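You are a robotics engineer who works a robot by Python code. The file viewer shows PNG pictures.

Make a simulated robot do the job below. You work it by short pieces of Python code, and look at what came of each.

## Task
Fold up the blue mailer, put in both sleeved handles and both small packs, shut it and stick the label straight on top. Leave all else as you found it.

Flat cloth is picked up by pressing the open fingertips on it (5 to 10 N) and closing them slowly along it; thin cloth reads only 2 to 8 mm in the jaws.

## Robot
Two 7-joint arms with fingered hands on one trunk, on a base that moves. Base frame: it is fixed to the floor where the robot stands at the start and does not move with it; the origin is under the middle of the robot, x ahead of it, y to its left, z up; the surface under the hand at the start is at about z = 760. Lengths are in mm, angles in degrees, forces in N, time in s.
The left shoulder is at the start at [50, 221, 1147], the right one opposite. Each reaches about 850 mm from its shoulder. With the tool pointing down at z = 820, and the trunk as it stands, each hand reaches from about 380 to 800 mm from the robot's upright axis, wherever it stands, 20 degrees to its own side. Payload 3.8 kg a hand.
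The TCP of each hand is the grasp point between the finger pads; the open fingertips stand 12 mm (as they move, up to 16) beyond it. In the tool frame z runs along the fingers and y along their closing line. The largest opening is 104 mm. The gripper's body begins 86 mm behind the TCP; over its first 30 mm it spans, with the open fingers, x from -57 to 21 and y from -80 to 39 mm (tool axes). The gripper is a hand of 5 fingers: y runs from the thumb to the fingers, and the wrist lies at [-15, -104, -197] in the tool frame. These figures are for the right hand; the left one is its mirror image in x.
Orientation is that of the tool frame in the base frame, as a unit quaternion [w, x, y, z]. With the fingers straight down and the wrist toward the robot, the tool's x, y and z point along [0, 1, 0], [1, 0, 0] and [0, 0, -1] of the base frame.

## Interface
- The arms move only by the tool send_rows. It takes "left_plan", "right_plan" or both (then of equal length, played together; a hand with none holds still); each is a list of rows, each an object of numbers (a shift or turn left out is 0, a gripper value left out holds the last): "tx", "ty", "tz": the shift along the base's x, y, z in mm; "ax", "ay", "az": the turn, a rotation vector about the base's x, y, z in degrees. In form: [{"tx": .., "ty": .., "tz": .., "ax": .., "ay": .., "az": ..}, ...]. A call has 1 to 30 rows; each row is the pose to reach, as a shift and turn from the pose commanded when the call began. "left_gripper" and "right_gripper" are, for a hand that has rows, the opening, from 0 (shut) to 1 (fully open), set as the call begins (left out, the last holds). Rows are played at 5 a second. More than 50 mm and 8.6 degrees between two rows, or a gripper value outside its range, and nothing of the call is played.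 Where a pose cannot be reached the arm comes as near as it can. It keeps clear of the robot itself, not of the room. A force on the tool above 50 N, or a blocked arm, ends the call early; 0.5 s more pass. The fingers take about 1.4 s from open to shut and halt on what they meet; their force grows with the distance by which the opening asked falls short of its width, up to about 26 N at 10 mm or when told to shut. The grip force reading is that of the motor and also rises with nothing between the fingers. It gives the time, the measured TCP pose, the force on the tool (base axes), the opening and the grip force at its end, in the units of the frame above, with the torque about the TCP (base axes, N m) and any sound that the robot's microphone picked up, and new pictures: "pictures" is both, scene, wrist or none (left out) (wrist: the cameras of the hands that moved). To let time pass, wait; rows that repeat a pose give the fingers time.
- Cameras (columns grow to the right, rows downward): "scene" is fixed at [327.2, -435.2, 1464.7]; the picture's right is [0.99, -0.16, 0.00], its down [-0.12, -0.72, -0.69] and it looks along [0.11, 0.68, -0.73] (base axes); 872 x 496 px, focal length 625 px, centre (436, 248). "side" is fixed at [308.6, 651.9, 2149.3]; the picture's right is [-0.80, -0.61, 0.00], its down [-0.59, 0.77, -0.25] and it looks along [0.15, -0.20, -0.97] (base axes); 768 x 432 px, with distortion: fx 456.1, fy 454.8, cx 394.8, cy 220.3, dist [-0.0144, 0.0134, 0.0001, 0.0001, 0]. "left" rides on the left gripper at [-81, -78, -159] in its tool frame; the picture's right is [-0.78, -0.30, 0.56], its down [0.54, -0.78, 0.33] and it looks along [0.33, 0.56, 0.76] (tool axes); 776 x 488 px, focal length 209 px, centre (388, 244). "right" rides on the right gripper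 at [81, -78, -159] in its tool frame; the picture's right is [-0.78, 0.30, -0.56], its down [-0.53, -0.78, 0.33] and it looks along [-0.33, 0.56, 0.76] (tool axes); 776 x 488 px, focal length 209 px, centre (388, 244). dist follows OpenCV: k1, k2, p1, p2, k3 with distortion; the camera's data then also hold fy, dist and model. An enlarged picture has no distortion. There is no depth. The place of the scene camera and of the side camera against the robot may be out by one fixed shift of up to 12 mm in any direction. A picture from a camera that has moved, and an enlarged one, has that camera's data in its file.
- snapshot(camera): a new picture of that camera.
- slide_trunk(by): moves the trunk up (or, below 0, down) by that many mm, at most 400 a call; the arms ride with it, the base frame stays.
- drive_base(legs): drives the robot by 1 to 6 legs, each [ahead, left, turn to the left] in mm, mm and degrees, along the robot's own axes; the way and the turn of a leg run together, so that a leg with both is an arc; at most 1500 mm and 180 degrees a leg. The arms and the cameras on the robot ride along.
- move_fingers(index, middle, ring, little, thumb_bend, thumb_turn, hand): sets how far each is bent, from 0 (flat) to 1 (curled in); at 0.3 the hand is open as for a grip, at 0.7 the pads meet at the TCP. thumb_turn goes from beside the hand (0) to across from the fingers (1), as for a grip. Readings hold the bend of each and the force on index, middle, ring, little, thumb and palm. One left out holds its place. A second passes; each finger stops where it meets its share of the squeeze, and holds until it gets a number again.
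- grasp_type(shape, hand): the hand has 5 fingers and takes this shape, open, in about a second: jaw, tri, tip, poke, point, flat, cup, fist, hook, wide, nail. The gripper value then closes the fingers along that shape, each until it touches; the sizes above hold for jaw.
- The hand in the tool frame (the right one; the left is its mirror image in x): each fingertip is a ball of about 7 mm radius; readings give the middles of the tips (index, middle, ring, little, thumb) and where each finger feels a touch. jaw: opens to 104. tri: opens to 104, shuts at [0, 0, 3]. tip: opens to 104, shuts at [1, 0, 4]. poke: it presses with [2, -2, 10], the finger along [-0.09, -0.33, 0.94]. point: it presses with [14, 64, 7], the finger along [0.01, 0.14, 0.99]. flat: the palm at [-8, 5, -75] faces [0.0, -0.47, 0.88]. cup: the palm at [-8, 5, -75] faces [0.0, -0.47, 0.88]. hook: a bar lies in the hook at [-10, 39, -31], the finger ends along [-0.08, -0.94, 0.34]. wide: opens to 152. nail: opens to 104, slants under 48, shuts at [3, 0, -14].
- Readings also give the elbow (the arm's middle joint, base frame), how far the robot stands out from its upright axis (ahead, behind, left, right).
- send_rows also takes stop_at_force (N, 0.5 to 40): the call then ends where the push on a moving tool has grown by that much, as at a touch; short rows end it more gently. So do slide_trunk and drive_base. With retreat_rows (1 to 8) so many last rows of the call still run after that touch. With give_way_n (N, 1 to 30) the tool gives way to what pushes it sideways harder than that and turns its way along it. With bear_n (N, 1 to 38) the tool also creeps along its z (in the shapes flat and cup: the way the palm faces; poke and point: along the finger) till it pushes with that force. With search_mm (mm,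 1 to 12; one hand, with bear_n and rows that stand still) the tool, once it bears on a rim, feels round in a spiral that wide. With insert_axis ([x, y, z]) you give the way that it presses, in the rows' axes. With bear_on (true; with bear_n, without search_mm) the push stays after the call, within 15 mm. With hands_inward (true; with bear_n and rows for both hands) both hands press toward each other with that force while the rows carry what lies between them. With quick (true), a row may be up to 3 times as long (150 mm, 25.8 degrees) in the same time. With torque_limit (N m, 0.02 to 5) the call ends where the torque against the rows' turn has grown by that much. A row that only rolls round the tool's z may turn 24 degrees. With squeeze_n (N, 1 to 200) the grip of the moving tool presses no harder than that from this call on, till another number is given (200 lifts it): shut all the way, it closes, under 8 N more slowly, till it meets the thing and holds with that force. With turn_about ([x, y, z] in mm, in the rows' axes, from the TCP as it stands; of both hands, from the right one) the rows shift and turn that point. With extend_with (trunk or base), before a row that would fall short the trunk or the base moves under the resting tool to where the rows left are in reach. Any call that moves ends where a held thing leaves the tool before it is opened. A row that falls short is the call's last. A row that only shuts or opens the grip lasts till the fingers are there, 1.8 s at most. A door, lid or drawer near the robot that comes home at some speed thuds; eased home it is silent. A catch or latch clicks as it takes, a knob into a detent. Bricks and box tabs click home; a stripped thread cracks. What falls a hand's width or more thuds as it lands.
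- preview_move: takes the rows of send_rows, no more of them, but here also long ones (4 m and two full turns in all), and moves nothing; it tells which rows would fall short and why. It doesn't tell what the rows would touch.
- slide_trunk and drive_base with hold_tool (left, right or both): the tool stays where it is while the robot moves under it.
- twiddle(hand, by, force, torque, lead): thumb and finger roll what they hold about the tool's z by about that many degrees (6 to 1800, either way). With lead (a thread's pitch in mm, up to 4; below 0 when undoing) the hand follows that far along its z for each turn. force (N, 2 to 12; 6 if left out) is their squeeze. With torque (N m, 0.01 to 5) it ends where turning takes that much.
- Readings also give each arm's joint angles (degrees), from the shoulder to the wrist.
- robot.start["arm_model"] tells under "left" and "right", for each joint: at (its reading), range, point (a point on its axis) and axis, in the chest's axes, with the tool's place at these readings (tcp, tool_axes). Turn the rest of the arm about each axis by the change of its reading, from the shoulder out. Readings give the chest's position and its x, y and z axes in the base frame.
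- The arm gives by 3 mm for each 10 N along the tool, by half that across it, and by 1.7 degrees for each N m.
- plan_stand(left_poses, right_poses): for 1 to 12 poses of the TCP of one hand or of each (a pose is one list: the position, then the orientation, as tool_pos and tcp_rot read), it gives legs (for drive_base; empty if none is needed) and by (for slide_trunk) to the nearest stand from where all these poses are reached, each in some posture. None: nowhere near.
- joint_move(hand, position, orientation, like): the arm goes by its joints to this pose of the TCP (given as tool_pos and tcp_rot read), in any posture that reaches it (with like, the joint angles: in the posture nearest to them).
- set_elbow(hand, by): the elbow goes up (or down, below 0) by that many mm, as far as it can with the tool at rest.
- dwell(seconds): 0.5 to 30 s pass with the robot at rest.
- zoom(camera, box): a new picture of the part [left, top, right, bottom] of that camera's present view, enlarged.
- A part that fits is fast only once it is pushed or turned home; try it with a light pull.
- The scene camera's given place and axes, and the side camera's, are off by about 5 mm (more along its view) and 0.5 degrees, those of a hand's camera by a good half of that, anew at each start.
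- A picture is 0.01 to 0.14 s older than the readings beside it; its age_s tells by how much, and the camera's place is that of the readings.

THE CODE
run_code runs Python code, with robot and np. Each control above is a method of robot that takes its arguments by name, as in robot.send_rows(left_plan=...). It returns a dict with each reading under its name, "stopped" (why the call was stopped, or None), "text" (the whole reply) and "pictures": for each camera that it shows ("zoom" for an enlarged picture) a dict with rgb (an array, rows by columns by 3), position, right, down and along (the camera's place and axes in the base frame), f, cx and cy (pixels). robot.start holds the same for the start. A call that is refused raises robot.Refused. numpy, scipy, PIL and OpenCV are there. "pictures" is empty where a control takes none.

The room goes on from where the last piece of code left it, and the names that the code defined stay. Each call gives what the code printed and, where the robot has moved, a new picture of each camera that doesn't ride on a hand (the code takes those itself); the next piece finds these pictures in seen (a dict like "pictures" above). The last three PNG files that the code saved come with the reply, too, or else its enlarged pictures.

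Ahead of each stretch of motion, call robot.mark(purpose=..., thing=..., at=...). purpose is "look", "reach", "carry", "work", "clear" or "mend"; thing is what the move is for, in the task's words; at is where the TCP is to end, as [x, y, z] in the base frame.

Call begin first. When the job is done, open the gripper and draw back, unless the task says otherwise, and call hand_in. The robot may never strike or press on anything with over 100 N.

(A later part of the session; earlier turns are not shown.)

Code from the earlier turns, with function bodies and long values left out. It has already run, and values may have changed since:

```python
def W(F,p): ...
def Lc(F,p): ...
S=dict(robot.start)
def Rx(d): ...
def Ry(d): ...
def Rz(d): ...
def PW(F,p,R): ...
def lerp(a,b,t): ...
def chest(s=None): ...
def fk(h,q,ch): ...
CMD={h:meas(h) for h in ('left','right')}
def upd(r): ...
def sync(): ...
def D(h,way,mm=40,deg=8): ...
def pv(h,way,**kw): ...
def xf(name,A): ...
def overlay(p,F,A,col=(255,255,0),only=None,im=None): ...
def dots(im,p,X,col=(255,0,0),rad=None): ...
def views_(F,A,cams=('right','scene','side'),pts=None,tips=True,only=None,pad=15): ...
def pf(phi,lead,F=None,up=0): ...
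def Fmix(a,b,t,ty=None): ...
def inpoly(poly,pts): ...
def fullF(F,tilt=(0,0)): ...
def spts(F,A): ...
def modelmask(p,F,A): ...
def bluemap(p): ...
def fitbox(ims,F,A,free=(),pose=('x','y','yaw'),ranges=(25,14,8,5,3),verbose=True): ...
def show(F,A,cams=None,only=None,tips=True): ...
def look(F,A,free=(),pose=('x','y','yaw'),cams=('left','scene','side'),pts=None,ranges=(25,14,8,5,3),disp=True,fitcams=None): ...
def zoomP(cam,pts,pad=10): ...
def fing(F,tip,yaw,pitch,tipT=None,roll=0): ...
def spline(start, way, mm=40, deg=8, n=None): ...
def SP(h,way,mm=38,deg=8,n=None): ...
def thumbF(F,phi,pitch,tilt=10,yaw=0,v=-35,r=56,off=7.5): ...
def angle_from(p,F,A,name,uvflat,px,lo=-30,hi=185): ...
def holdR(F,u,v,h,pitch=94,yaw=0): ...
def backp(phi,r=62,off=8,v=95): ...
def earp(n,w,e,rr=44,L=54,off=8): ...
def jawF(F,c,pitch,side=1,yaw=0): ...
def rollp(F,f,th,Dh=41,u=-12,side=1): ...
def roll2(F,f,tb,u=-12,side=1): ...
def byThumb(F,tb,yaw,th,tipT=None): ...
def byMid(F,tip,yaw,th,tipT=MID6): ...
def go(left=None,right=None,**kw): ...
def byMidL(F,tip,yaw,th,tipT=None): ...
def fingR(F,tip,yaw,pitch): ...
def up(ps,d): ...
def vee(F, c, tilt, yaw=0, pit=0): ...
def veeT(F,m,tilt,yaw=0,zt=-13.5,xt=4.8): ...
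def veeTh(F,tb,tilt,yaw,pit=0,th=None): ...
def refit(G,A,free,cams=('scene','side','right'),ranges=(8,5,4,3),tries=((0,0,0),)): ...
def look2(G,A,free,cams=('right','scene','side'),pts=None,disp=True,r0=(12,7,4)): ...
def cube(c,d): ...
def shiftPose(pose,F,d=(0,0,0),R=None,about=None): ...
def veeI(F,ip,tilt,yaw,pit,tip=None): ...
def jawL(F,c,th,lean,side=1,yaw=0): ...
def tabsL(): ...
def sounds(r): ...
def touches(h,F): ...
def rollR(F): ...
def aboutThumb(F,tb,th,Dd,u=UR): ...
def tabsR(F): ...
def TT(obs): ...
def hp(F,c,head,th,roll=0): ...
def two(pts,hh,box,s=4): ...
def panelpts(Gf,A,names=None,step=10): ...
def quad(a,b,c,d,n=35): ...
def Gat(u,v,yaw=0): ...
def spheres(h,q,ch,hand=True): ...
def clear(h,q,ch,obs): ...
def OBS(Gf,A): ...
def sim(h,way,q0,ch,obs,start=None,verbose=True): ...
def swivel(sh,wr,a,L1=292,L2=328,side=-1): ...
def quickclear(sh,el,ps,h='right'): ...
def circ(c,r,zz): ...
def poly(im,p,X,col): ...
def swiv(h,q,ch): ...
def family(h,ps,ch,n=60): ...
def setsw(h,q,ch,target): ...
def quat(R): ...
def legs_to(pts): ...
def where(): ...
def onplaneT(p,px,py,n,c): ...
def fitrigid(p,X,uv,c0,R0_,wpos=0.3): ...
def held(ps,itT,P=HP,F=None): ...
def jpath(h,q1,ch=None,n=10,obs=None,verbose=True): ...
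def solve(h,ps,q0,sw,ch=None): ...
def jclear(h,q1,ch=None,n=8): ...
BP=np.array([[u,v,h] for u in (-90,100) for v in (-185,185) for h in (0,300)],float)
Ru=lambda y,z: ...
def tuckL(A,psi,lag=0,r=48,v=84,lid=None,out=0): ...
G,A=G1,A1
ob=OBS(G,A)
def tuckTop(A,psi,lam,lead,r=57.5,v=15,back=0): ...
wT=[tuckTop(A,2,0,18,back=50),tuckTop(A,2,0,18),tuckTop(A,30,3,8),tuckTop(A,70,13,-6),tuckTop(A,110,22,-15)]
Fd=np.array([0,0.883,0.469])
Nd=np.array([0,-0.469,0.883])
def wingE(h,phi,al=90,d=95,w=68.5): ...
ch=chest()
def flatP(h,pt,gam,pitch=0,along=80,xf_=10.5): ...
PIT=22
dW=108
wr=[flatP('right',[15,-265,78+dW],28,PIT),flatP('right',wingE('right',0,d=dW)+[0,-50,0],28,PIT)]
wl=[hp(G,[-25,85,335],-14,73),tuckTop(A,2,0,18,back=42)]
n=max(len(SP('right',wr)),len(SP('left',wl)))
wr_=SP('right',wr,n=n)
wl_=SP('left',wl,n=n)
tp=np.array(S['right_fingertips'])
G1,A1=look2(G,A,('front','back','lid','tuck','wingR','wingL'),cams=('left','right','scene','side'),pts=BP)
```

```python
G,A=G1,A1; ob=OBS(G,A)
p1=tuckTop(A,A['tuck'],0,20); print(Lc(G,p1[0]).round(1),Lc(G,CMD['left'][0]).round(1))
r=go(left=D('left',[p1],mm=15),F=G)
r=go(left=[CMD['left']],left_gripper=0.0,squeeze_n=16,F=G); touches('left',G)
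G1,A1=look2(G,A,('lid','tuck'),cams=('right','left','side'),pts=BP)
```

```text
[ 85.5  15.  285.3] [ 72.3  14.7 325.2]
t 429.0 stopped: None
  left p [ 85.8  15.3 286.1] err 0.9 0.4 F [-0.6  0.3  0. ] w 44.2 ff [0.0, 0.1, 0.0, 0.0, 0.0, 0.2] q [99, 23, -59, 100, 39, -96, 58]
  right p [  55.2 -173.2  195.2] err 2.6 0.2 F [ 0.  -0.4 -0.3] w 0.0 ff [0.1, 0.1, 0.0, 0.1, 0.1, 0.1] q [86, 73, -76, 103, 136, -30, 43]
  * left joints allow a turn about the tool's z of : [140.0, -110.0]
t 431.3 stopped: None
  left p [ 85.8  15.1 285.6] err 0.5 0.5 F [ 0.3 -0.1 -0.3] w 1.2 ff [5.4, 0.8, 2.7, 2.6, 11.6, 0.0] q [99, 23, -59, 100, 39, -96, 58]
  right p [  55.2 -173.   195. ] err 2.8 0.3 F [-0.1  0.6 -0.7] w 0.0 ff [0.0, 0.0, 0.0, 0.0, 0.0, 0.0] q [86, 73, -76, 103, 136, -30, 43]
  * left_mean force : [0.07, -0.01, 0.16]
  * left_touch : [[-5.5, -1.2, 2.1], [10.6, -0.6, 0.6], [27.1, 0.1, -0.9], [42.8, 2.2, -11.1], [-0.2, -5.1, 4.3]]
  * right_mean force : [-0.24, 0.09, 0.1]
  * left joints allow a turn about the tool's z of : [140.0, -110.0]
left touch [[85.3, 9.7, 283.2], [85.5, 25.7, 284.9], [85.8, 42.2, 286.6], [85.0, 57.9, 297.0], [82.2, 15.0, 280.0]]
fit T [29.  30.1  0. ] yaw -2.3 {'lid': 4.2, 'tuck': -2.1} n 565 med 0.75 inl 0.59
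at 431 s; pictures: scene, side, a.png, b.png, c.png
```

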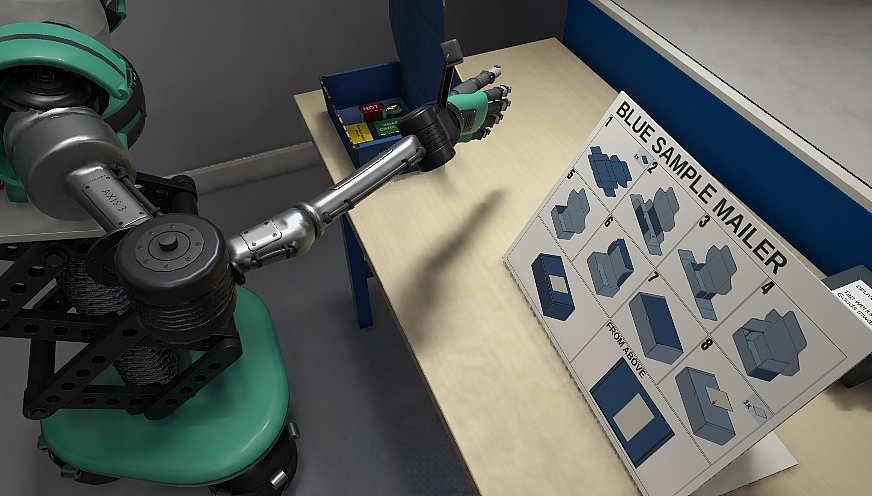

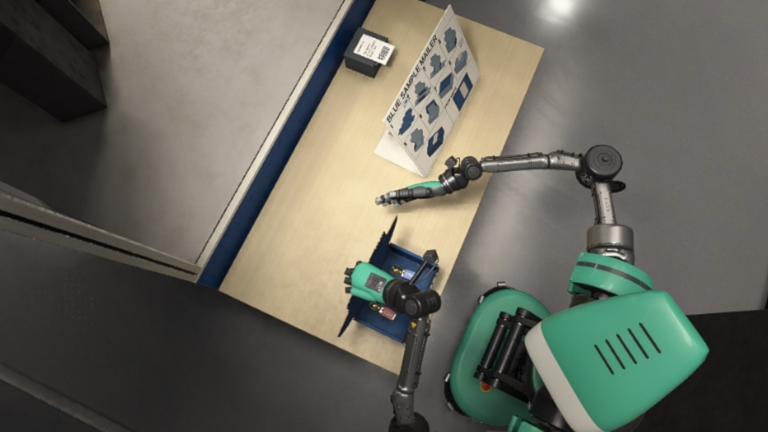

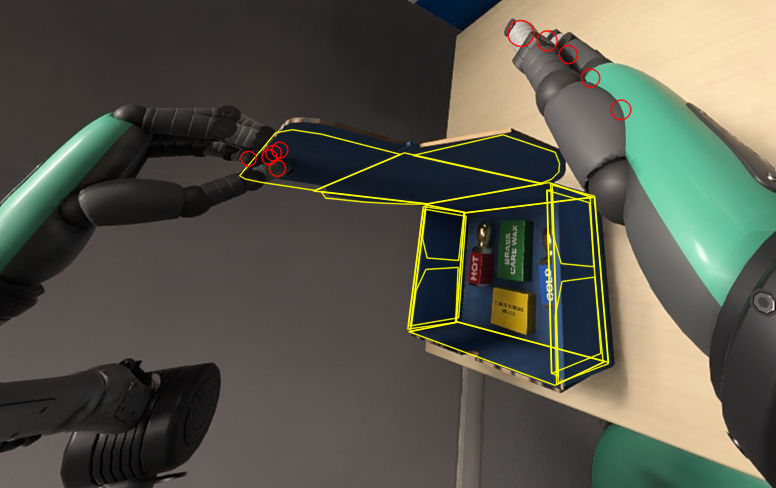

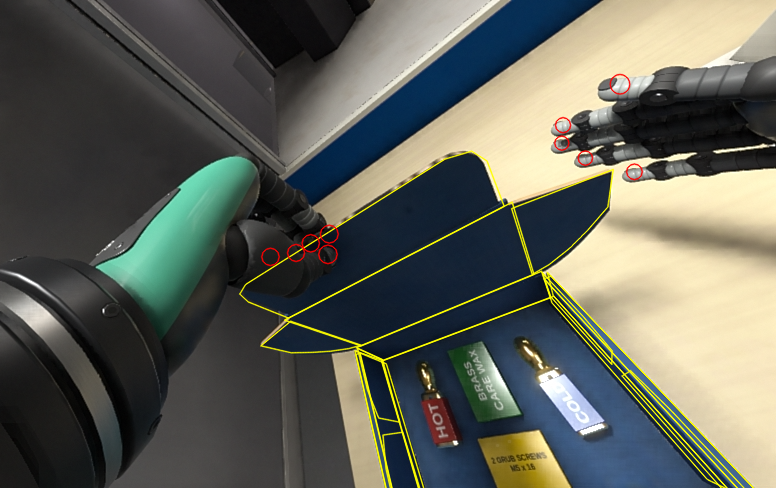

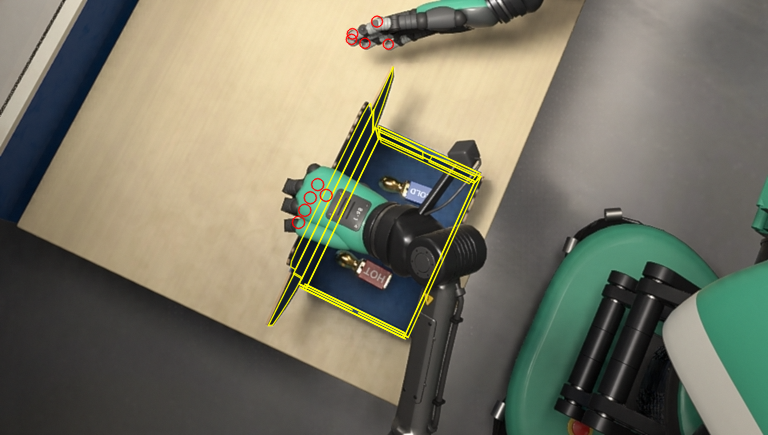

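```python
robot.mark(purpose='work',thing='blue mailer tuck flap',at=tuckTop(A,110,20,-14)[0].tolist())
A0=dict(A)
way=SP('left',[tuckTop(A0,8,-3,20),tuckTop(A0,22,-2,16),tuckTop(A0,42,3,8)],n=6)
print([Lc(G,p[0]).round().tolist() for p in way])
r=go(left=way,stop_at_force=10,F=G); touches('left',G)
a=dict(A0); a['tuck']=42; a['lid']=A0['lid']-3
G1,A1=look2(G,a,('lid','tuck'),cams=('right','left','side'),pts=BP)
```

```text
[[77.0, 15.0, 285.0], [69.0, 15.0, 285.0], [63.0, 15.0, 284.0], [56.0, 15.0, 282.0], [54.0, 15.0, 279.0], [55.0, 15.0, 273.0]]
t 433.7 stopped: stopped in row 6 (left hand): the force on the tool changed by as much as was asked; the commanded pose now lies on the row's line, as far along as the tool got
  left p [ 52.5  14.2 283.7] err 0.0 0.0 F [-1.   1.2  2.3] w 0.3 ff [8.3, 2.3, 4.3, 5.0, 18.3, 0.0] q [93, 33, -69, 124, 10, -92, 72]
  right p [  54.7 -173.   195.4] err 2.4 0.2 F [ 0.3  0.5 -0.4] w 0.0 ff [0.1, 0.0, 0.0, 0.0, 0.1, 0.0] q [86, 73, -76, 103, 136, -30, 43]
  * left_touch : [[-5.6, 0.9, -0.1], [11.5, 0.2, 0.4], [28.3, 0.5, -1.7], [43.0, 4.5, -10.5], [0.1, -5.0, 5.0]]
  * left joints allow a turn about the tool's z of : [250.0, -30.0]
  * stopped in row 6 (left hand) : the force on the tool changed by as much as was asked; the commanded pose now lies on the row's line, as far along as the tool got
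left touch [[53.0, 8.6, 284.3], [53.1, 25.7, 283.7], [52.2, 42.5, 285.6], [49.3, 57.1, 294.9], [52.3, 14.4, 276.6]]
fit T [29.1 29.   0. ] yaw -2.2 {'lid': 8.5, 'tuck': 13.0} n 668 med 0.71 inl 0.6
at 434 s; pictures: scene, side, a.png, b.png, c.png
```

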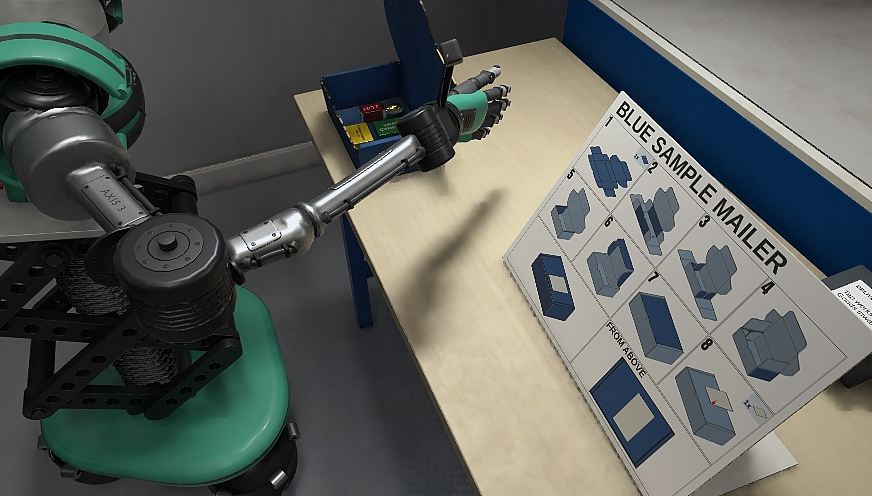

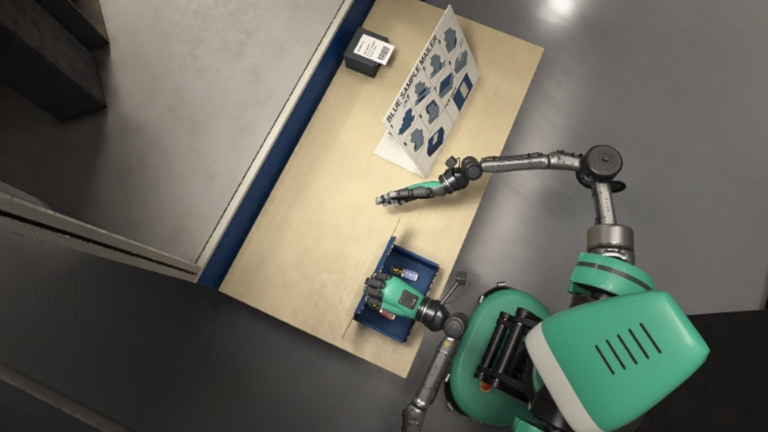

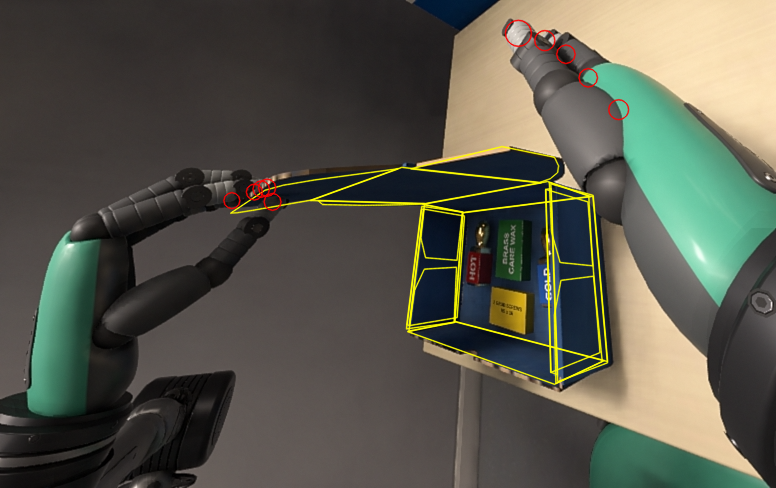

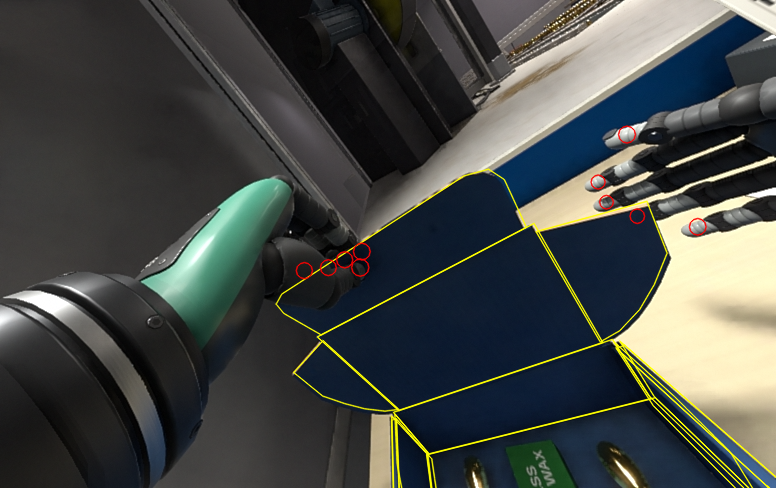

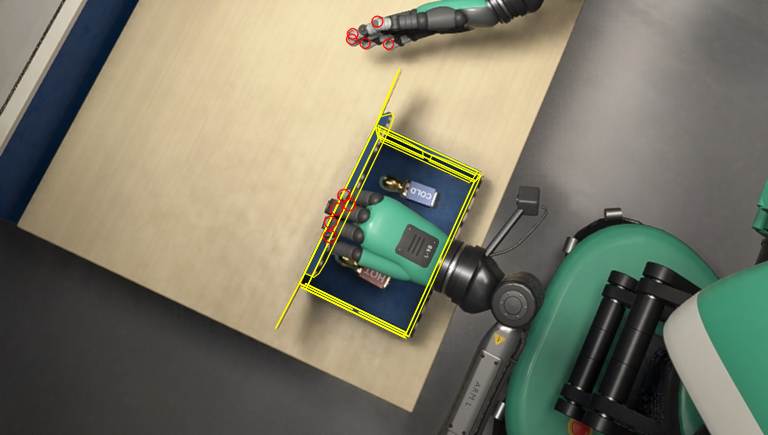

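```python
way=SP('left',[tuckTop(A0,30,0,22),tuckTop(A0,55,6,10)],n=5)
print([Lc(G,p[0]).round().tolist() for p in way])
r=go(left=way,stop_at_force=22,F=G); touches('left',G); print(S['left_ft_torque'])
a=dict(A0); a['tuck']=52; a['lid']=A0['lid']-5
G1,A1=look2(G,a,('lid','tuck'),cams=('right','left','side'),pts=BP)
```

```text
[[53.0, 15.0, 283.0], [54.0, 15.0, 280.0], [54.0, 15.0, 277.0], [55.0, 15.0, 272.0], [55.0, 15.0, 265.0]]
t 435.2 stopped: None
  left p [ 54.9  15.2 267.2] err 2.0 0.7 F [-1.3  0.5  6.8] w 0.6 ff [7.3, 3.2, 4.7, 3.5, 14.0, 0.0] q [89, 35, -79, 126, -14, -88, 82]
  right p [  54.4 -173.   195.5] err 0.3 0.0 F [-0.1  0.1 -0.1] w 0.0 ff [0.0, 0.1, 0.1, 0.1, 0.1, 0.0] q [86, 72, -76, 103, 136, -30, 43]
  * left_touch : [[-6.2, -0.1, 3.5], [10.7, -0.1, 1.1], [27.7, 0.6, -0.2], [43.0, 2.7, -12.3], [0.5, -4.5, 4.0]]
  * left joints allow a turn about the tool's z of : [290.0, -90.0]
left touch [[57.9, 9.0, 265.3], [55.7, 25.9, 266.5], [54.9, 42.9, 267.8], [45.6, 58.2, 275.8], [56.0, 15.7, 261.3]]
[0.26, 0.08, 0.02]
fit T [29.1 28.8  0. ] yaw -2.4 {'lid': -2.1, 'tuck': 53.8} n 643 med 0.77 inl 0.54
at 435 s; pictures: scene, side, a.png, b.png, c.png
```

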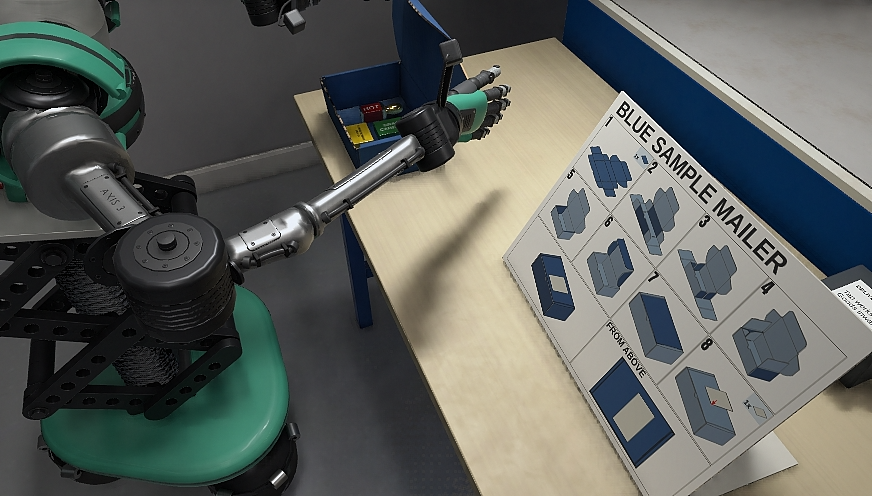

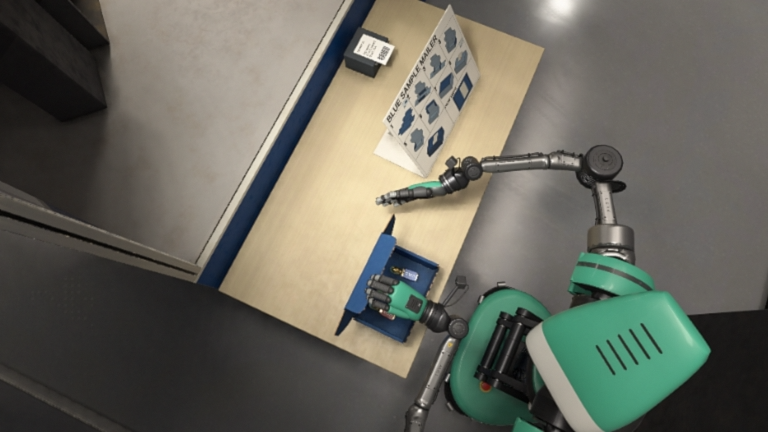

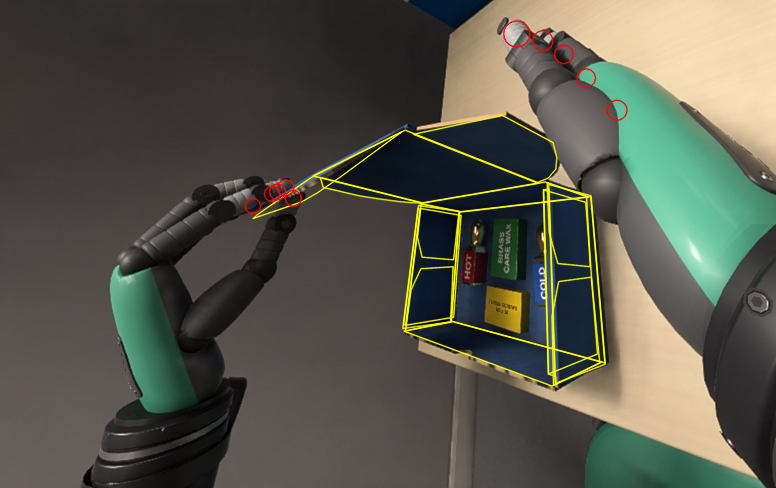

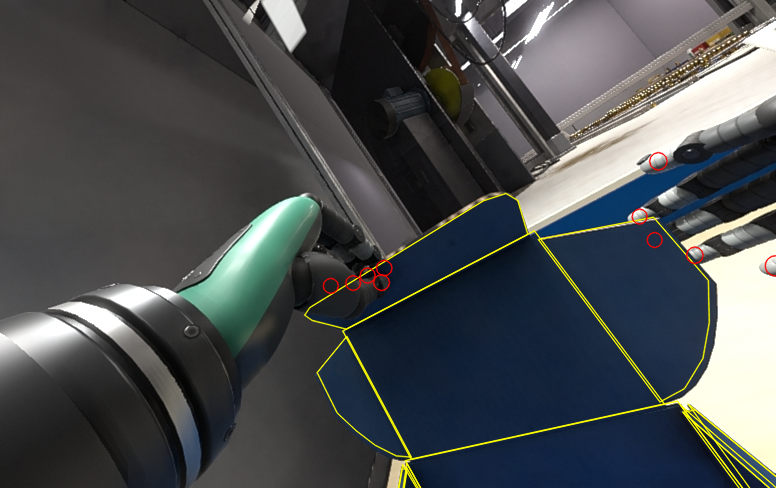

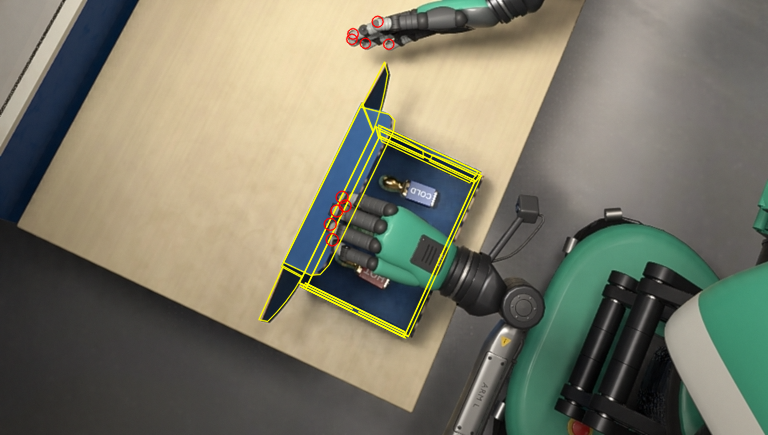

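```python
way=SP('left',[tuckTop(A0,80,11,-3),tuckTop(A0,107,16,-15)],n=7)
print([Lc(G,p[0]).round().tolist() for p in way]); pv('left',way)
r=go(left=way,stop_at_force=20,F=G); touches('left',G); print(S['left_ft_torque']); where()
a=dict(A0); a['tuck']=104; a['lid']=A0['lid']-16
G1,A1=look2(G,a,('lid','tuck'),cams=('right','scene','side'),pts=BP)
```

```text
[[56.0, 15.0, 258.0], [56.0, 15.0, 252.0], [58.0, 15.0, 245.0], [59.0, 15.0, 239.0], [61.0, 15.0, 233.0], [63.0, 15.0, 227.0], [66.0, 15.0, 221.0]]
every row is in reach
t 437.5 stopped: None
  left p [ 64.2  14.5 224.4] err 3.5 1.1 F [-0.7 -0.4  4.5] w 0.1 ff [11.3, 3.4, 3.8, 0.0, 13.5, 0.0] q [83, 35, -91, 118, -45, -87, 96]
  right p [  54.5 -173.1  195.7] err 0.4 0.0 F [-0.6 -0.2  0.3] w 0.0 ff [0.0, 0.0, 0.0, 0.1, 0.1, 0.1] q [86, 73, -76, 103, 136, -30, 43]
  * left_touch : [[-6.7, -0.3, 5.3], [10.9, -1.1, 4.0], [28.6, -0.5, 0.9], None, [0.3, -4.2, 1.7]]
  * left joints allow a turn about the tool's z of : [130.0, -140.0]
left touch [[69.3, 7.8, 222.9], [67.8, 25.4, 222.2], [64.9, 43.1, 223.3], None, [64.9, 14.7, 219.9]]
[0.09, -0.07, 0.01]
base T [-506.2   41. ] -2.8 elbows [([-169, 388, 202], 80), ([-335, -459, 266], 88)]
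fit T [28.9 28.9  0. ] yaw -2.5 {'lid': -15.0, 'tuck': 111.9} n 685 med 0.77 inl 0.62
at 438 s; pictures: scene, side, a.png, b.png, c.png
```

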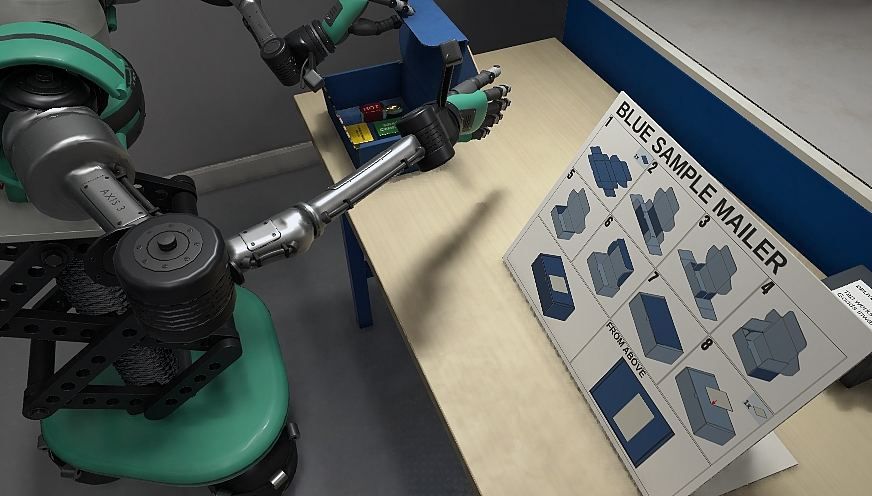

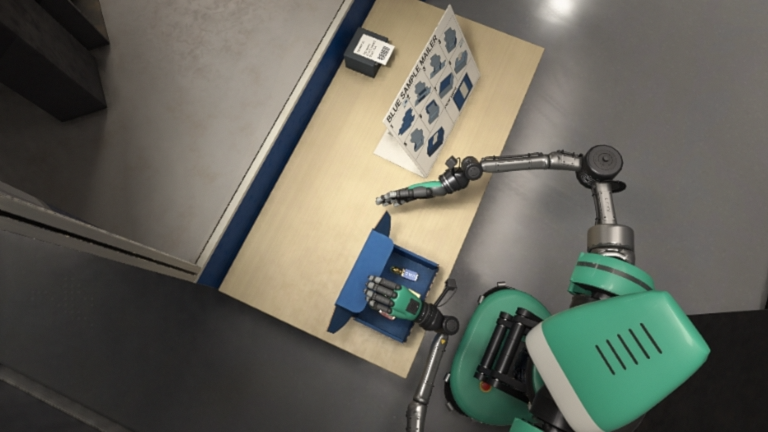

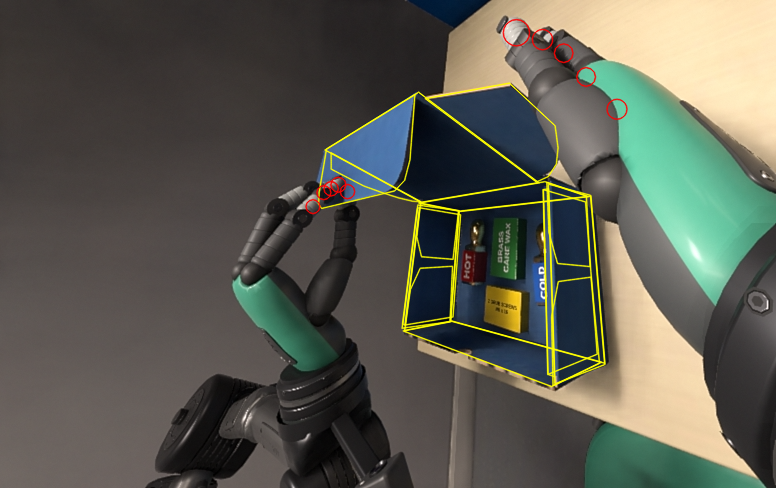

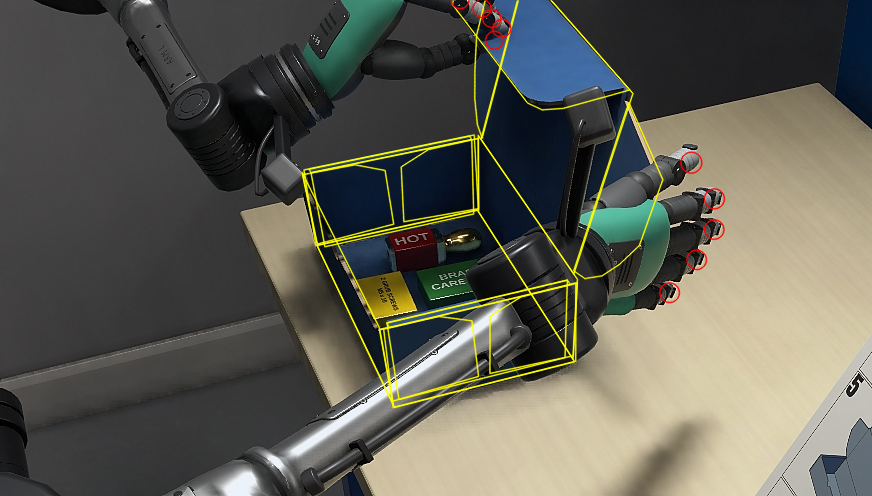

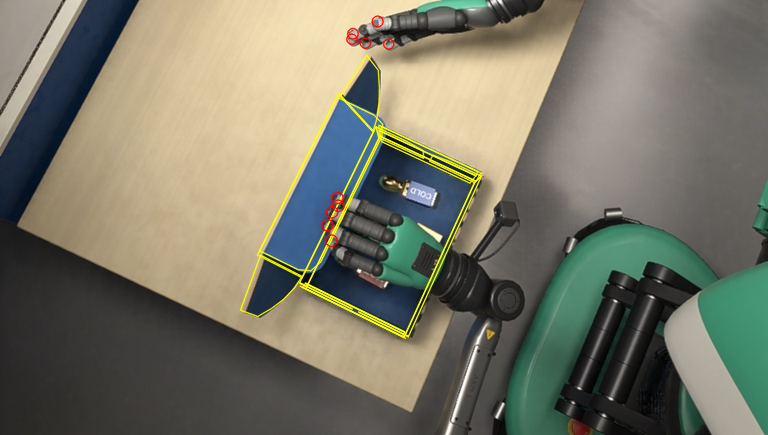

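```python
c0=CMD['left']
viaL=flatP('left',[20,268,78+dW],28,PIT)
wl=[shiftPose(c0,G,d=[-6,0,6]),shiftPose(c0,G,d=[-16,0,14]),shiftPose(c0,G,d=[-34,2,20])]
rest=[shiftPose(c0,G,d=[-85,35,24],R=Rz(-8)@Rx(-8)),viaL]
o=sim('left',wl+rest,S['left_joint angles'],chest(),ob)
pv('left',wl+rest+[flatP('left',wingE('left',0,d=dW),28,PIT),flatP('left',wingE('left',40,d=dW),12,PIT),flatP('left',wingE('left',92,d=dW),-2,PIT)])
way=wl+spline(wl[-1],rest,36,8)
for ps in way: print(Lc(G,ps[0]).round(),end=' ')
robot.mark(purpose='clear',thing='blue mailer tuck flap',at=viaL[0].tolist())
r=go(left=way,left_gripper=0.5,F=G); where()
r=upd(robot.grasp_type(shape='flat',hand='left'))
a=dict(A0); a['tuck']=52
G1,A1=look2(G,a,('lid','tuck','wingL','wingR'),cams=('right','left','scene','side'),pts=BP)
```

```text
[ 79  36 -87 120 -46 -85  92] err 0/0 elb [-175  391  190] {'box': (57, 'hb')}
[ 76  36 -83 122 -47 -84  89] err 0/0 elb [-181  393  178] {'box': (67, 'hb')}
[ 72  36 -80 126 -49 -84  85] err 0/0 elb [-190  395  165] {}
[ 62  49 -74 140 -52 -78  94] err 0/0 elb [-242  452  159] {}
[ 98  90 -91 111 152 -34  27] err 0/30 elb [-370  547  293] {}
left hand would fall short: row 5, 6 (row 5: joint 4 at its end (1 is at the shoulder); short by 150.0 mm and 94.0 degrees; another posture of the arm reaches the last pose; with extend_with the robot looks for a place from which the rows are in reach)
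[ 60.  15. 227.] [ 50.  15. 235.] [ 32.  17. 241.] [ -4.  37. 244.] [-19.  53. 245.] [-21.  65. 245.] [-22.  77. 245.] [-22.  90. 244.] [-22. 102. 243.] [-22. 113. 241.] [-21. 125. 239.] [-21. 137. 236.] [-20. 148. 233.] [-18. 159. 229.] [-17. 171. 224.] [-15. 182. 218.] [-13. 192. 212.] [-11. 203. 205.] [ -9. 214. 197.] t 439.4 stopped: None
  left p [-18.5  64.7 242.6] err 0.0 0.0 F [0.4 0.5 0.8] w 51.6 ff [0.1, 0.0, 0.0, 0.1, 0.0, 0.0] q [81, 56, -88, 144, -39, -83, 108]
  right p [  55.3 -173.2  195. ] err 0.7 0.2 F [ 0.8  0.7 -0.6] w 0.0 ff [0.1, 0.1, 0.0, 0.0, 0.1, 0.0] q [86, 73, -76, 103, 136, -30, 43]
  * left hand out of reach, approached as far as the arm can : row 7 (row 7: joint 4 at its end (1 is at the shoulder); short by 13.0 mm and 8.0 degrees)
  * left joints allow a turn about the tool's z of : [0.0, -100.0]
base T [-506.2   40.9] -2.8 elbows [([-232, 475, 223], 80), ([-335, -459, 266], 88)]
fit T [28.9 28.4  0. ] yaw -2.1 {'lid': 0.5, 'tuck': 57.6, 'wingL': -9.2, 'wingR': -9.0} n 700 med 1.17 inl 0.52
at 440 s; pictures: scene, side, a.png, b.png, c.png
```

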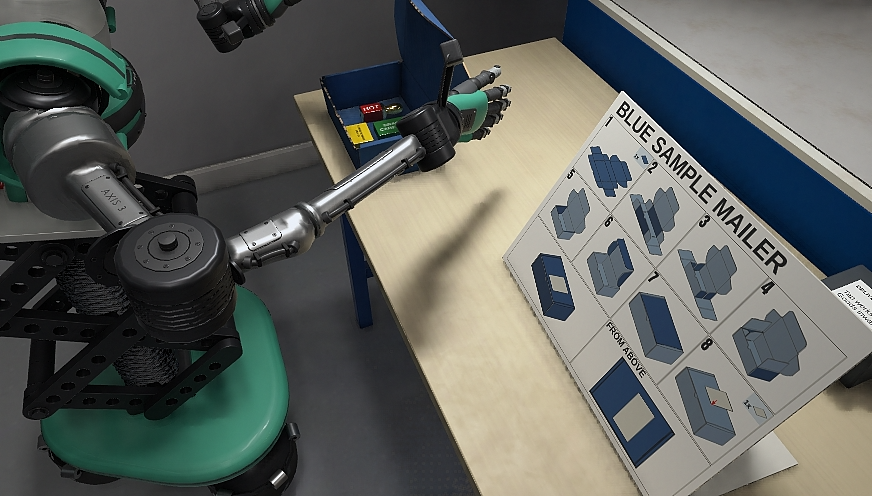

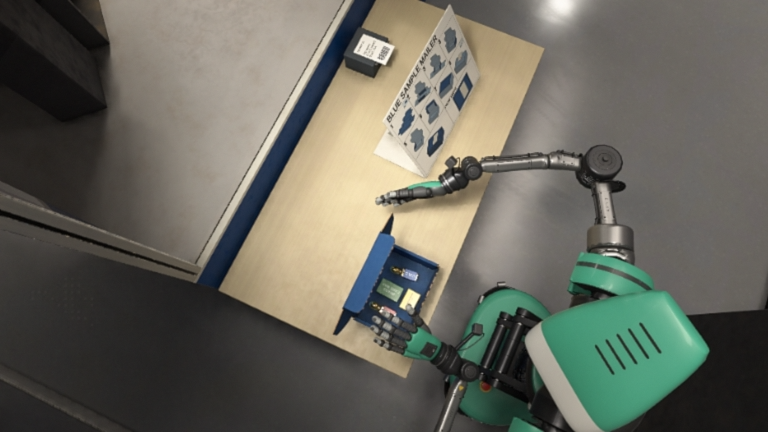

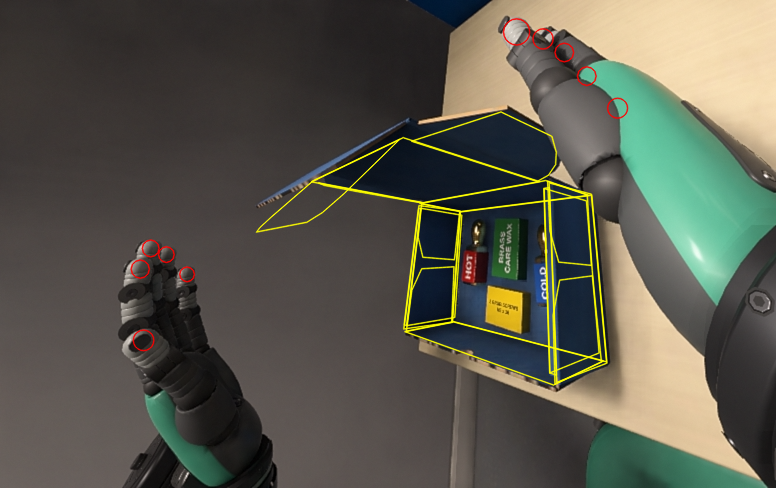

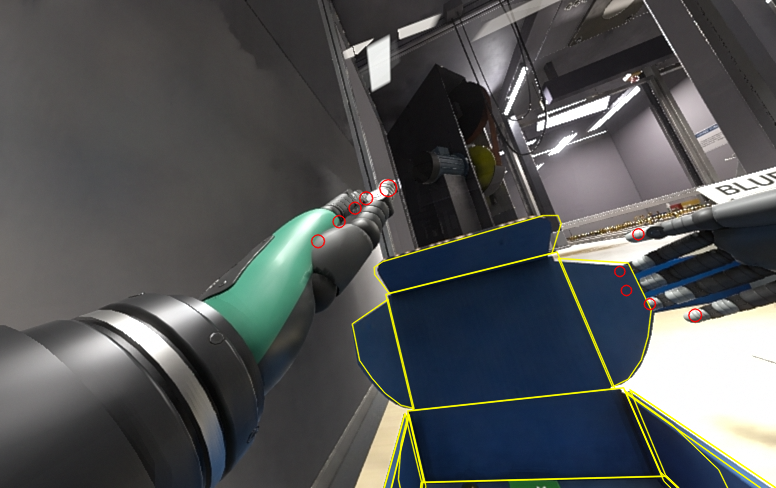

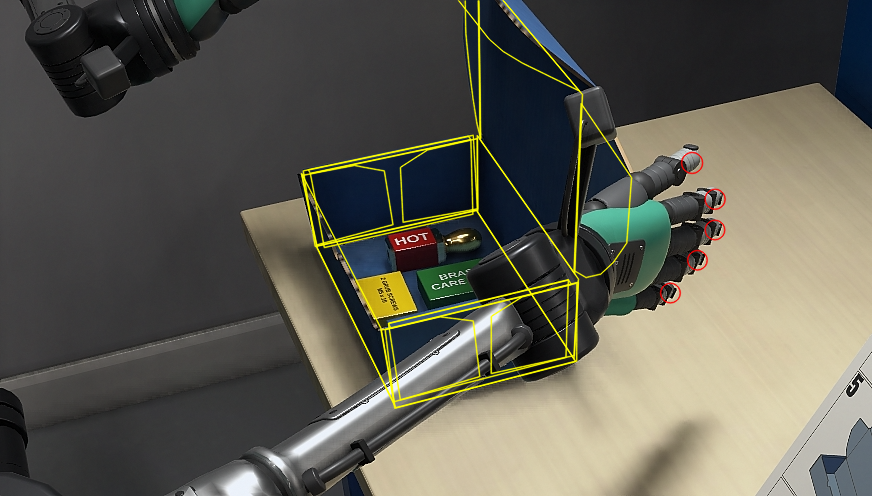

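```python
a=dict(A0); a.update(tuck=54,lid=-5,wingL=0,wingR=0)
G1,A1=look2(G,a,('lid','tuck'),cams=('right','left','scene','side'),pts=BP); G,A=G1,A1; ob=OBS(G,A)
sync(); ch=chest(); c0=CMD['left']
preL=flatP('left',wingE('left',0,d=dW)+[0,50,0],28,PIT)
tail=[flatP('left',wingE('left',0,d=dW),28,PIT),flatP('left',wingE('left',40,d=dW),12,PIT),flatP('left',wingE('left',92,d=dW),-2,PIT)]
tpL=np.array(S['left_fingertips'])
for nm,w in [('a',[(W(G,[15,190,250]),lerp(c0,preL,0.2)[1]),(W(G,[45,235,215]),lerp(c0,preL,0.7)[1]),preL]),
             ('b',[(W(G,[20,200,260]),lerp(c0,preL,0.1)[1]),(W(G,[70,260,215]),lerp(c0,preL,0.55)[1]),preL]),
             ('c',[(W(G,[15,170,255]),hp(G,[0,0,0],-15,40,10)[1]),(W(G,[55,230,215]),hp(G,[0,0,0],-30,40,50)[1]),preL])]:
    print(nm); o=sim('left',w+tail,S['left_joint angles'],ch,ob); sp=SP('left',w)
    print(len(sp),'tips',round(min(ob['box'].query(ps[0]+tpL@ps[1].T)[0].min() for ps in sp))); pv('left',sp+tail)
print((G['R'].T@preL[1]).round(2)); print((G['R'].T@c0[1]).round(2))
```

```text
fit T [29.  28.6  0. ] yaw -2.2 {'lid': -5.5, 'tuck': 60.3} n 791 med 1.15 inl 0.51
a
[ 113   90 -107  142  -19  -44  132] err 1/21 elb [-368  547  291] {}
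[ 95  90 -84 115 116 -17  42] err 0/0 elb [-367  547  294] {}
[ 82  73 -71  99 138 -34  39] err 0/0 elb [-292  522  262] {'box': (39, 'hb')}
[ 78  68 -66 103 124 -30  52] err 0/0 elb [-274  511  248] {'box': (-6, 'hb')}
[ 84  75 -75 124  58 -21 127] err 0/0 elb [-301  526  267] {'box': (9, 'hb')}
[ 64  59 -55 133  23 -52 155] err 0/0 elb [-259  487  198] {'box': (46, 'hb')}
14 tips 51
left hand would fall short: row 1, 2, 3, 4, 5, 6, 7, 8 (row 1: joint 4 at its end (1 is at the shoulder); short by 42.0 mm and 5.0 degrees; another posture of the arm reaches the last pose; with extend_with the robot looks for a place from which the rows are in reach)
b
[ 111   89 -108  142  -28  -49  131] err 0/18 elb [-363  546  291] {}
[ 95  89 -85 115  83  -9  62] err 0/0 elb [-365  546  293] {}
[ 78  72 -66  99 136 -35  41] err 0/0 elb [-292  521  256] {'box': (39, 'hb')}
[ 75  68 -62 103 122 -31  54] err 0/0 elb [-275  510  242] {'box': (-6, 'hb')}
[ 80  75 -71 124  58 -22 126] err 0/0 elb [-301  526  262] {'box': (9, 'hb')}
[ 62  58 -52 133  23 -53 153] err 0/0 elb [-261  485  191] {'box': (46, 'hb')}
15 tips 51
left hand would fall short: row 1, 2, 3, 4 (row 1: joint 4 at its end (1 is at the shoulder); short by 43.0 mm and 2.0 degrees; another posture of the arm reaches the last pose; with extend_with the robot looks for a place from which the rows are in reach)
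c
[ 125   84 -109  142    6  -44   78] err 4/25 elb [-340  541  308] {'box': (64, 'hb')}
[ 99  90 -92 129 -22 -13  58] err 0/0 elb [-368  547  292] {}
[ 71  71 -58  99 132 -36  43] err 0/0 elb [-293  520  245] {'box': (39, 'hb')}
[ 70  66 -56 103 119 -33  56] err 0/0 elb [-276  508  231] {'box': (-6, 'hb')}
[ 74  74 -64 124  59 -23 124] err 0/0 elb [-302  525  253] {'box': (9, 'hb')}
[ 57  56 -48 133  23 -54 150] err 0/0 elb [-263  480  176] {'box': (46, 'hb')}
28 tips 45
Traceback (most recent call last):
  File "code199", line 11, in <module>
    print(len(sp),'tips',round(min(ob['box'].query(ps[0]+tpL@ps[1].T)[0].min() for ps in sp))); pv('left',sp+tail)
                                                                                                ~~^^^^^^^^^^^^^^^^
  File "code15", line 29, in pv
    r=robot.preview_move(**{h+'_plan':[row(CMD[h],p) for p in way]},**kw); print(r['text'].split('\n')[0]); return r
Refused: the rows must be a list of 1 to 30 entries
at 440 s; pictures: scene, side, a.png, b.png, c.png
```

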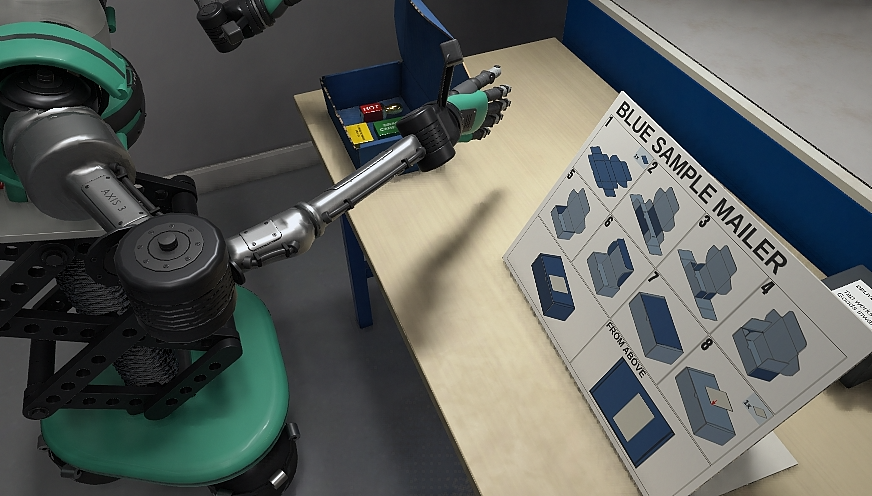

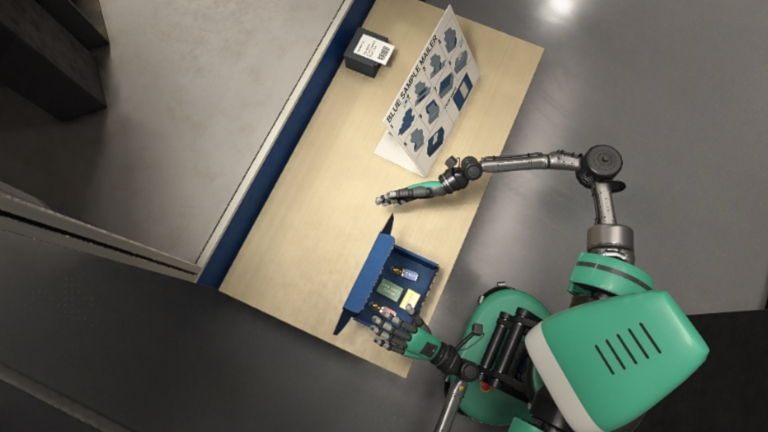

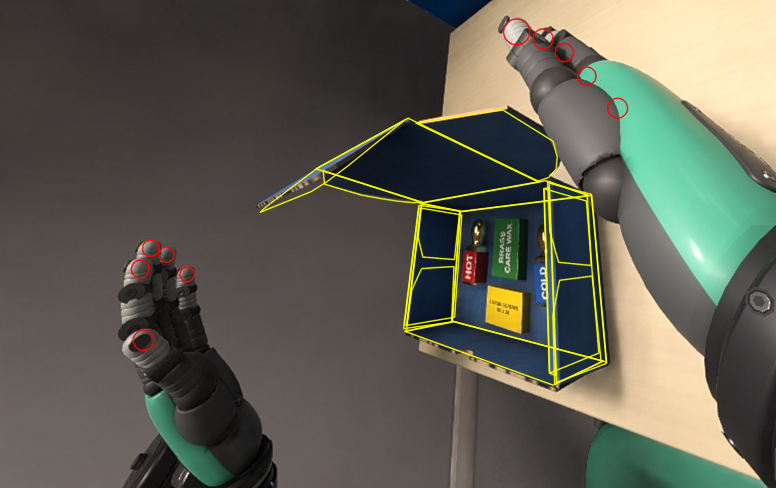

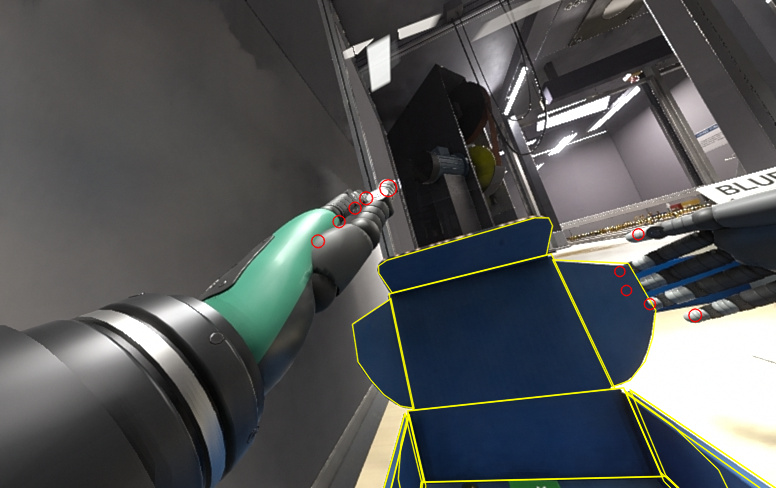

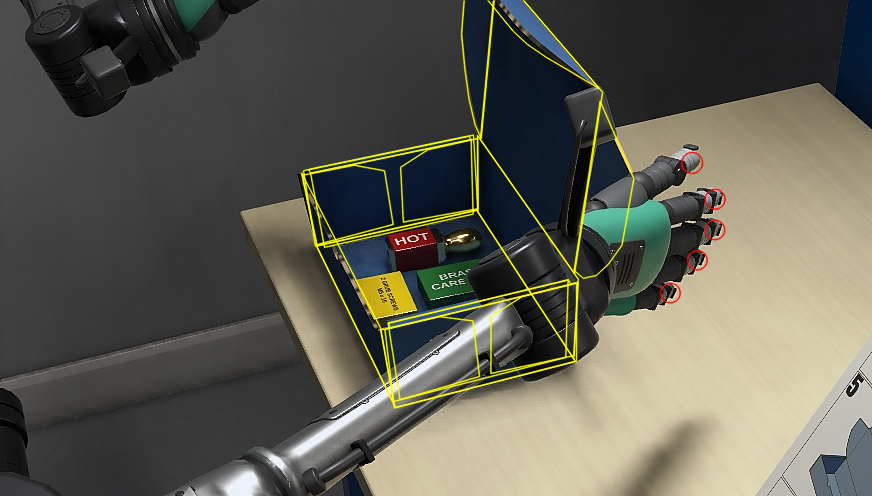

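```python
def jflat(h,q1,n=12,verbose=True):
    ch=chest(); q0=np.array(S[h+'_joint angles']); tp=np.array(S[h+'_fingertips']); pts=np.vstack([tp,(tp+np.array([0,5,-75]))/2,[[0,5,-75]]]); w=999
    for t in np.linspace(0,1,n+1)[1:]:
        q=q0+(np.array(q1)-q0)*t; p,R,P,X=fk(h,q,ch); cl=clear(h,q,ch,ob); d=ob['box'].query(p+pts@R.T)[0].min()-8; w=min(w,d,cl['box'][0])
        if verbose: print(' ',Lc(G,p).round().astype(int),'tip',Lc(G,p+R@tp[1]).round().astype(int),'d %d'%d,{k:v for k,v in cl.items() if v[0]<60})
    return round(w)
for nm,ps in (('pre',flatP('left',wingE('left',0,d=dW)+[0,55,0],28,PIT)),('via',flatP('left',[30,275,78+dW],28,PIT)),('via2',flatP('left',[60,290,78+dW+5],28,PIT))):
    for sw in (70,85):
        q=solve('left',ps,[78,72,-66,99,136,-35,41],sw); print(nm,sw,q.round(),jflat('left',q,verbose=False))
q=solve('left',flatP('left',[60,290,78+dW+5],28,PIT),[78,72,-66,99,136,-35,41],80); jflat('left',q)
c0=CMD['left']
for d in ([20,10,0],[35,30,5],[30,40,20]): pv('left',[shiftPose(c0,G,d=d)])
```

```text
pre 70 [ 54.  66. -35.  99. 120. -43.  49.] -5
pre 85 [ 76.  73. -64.  99. 136. -36.  40.] -6
via 70 [ 17.  70.   3. 109. 122. -48.  47.] -2
via 85 [ 19.  83.  -8. 109. 140. -39.  35.] -3
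via2 70 [ 32.  70. -11. 101. 125. -50.  44.] -2
via2 85 [ 57.  82. -45. 101. 144. -42.  33.] -3
  [ 10  92 188] tip [ 57 119 274] d 1 {}
  [ 25 119 136] tip [ 89 145 210] d 1 {}
  [ 26 144  91] tip [106 170 149] d -2 {'box': (55, 'hb')}
  [ 19 162  56] tip [108 191  95] d 13 {'box': (47, 'hb')}
  [  7 174  32] tip [102 205  51] d 16 {'box': (54, 'hb')}
  [ -6 180  21] tip [ 91 211  22] d 31 {'table': (51, 'hb')}
  [-15 182  24] tip [ 81 211   9] d 39 {'table': (45, 'hb')}
  [-19 182  40] tip [ 75 209  13] d 38 {'table': (49, 'hb')}
  [-15 185  68] tip [ 77 208  32] d 32 {}
  [ -4 193 105] tip [ 87 213  65] d 29 {}
  [ 12 210 151] tip [103 227 109] d 44 {}
  [ 31 236 202] tip [122 253 162] d 73 {}
every row is in reach
every row is in reach
every row is in reach
at 440 s; pictures: scene, side
```

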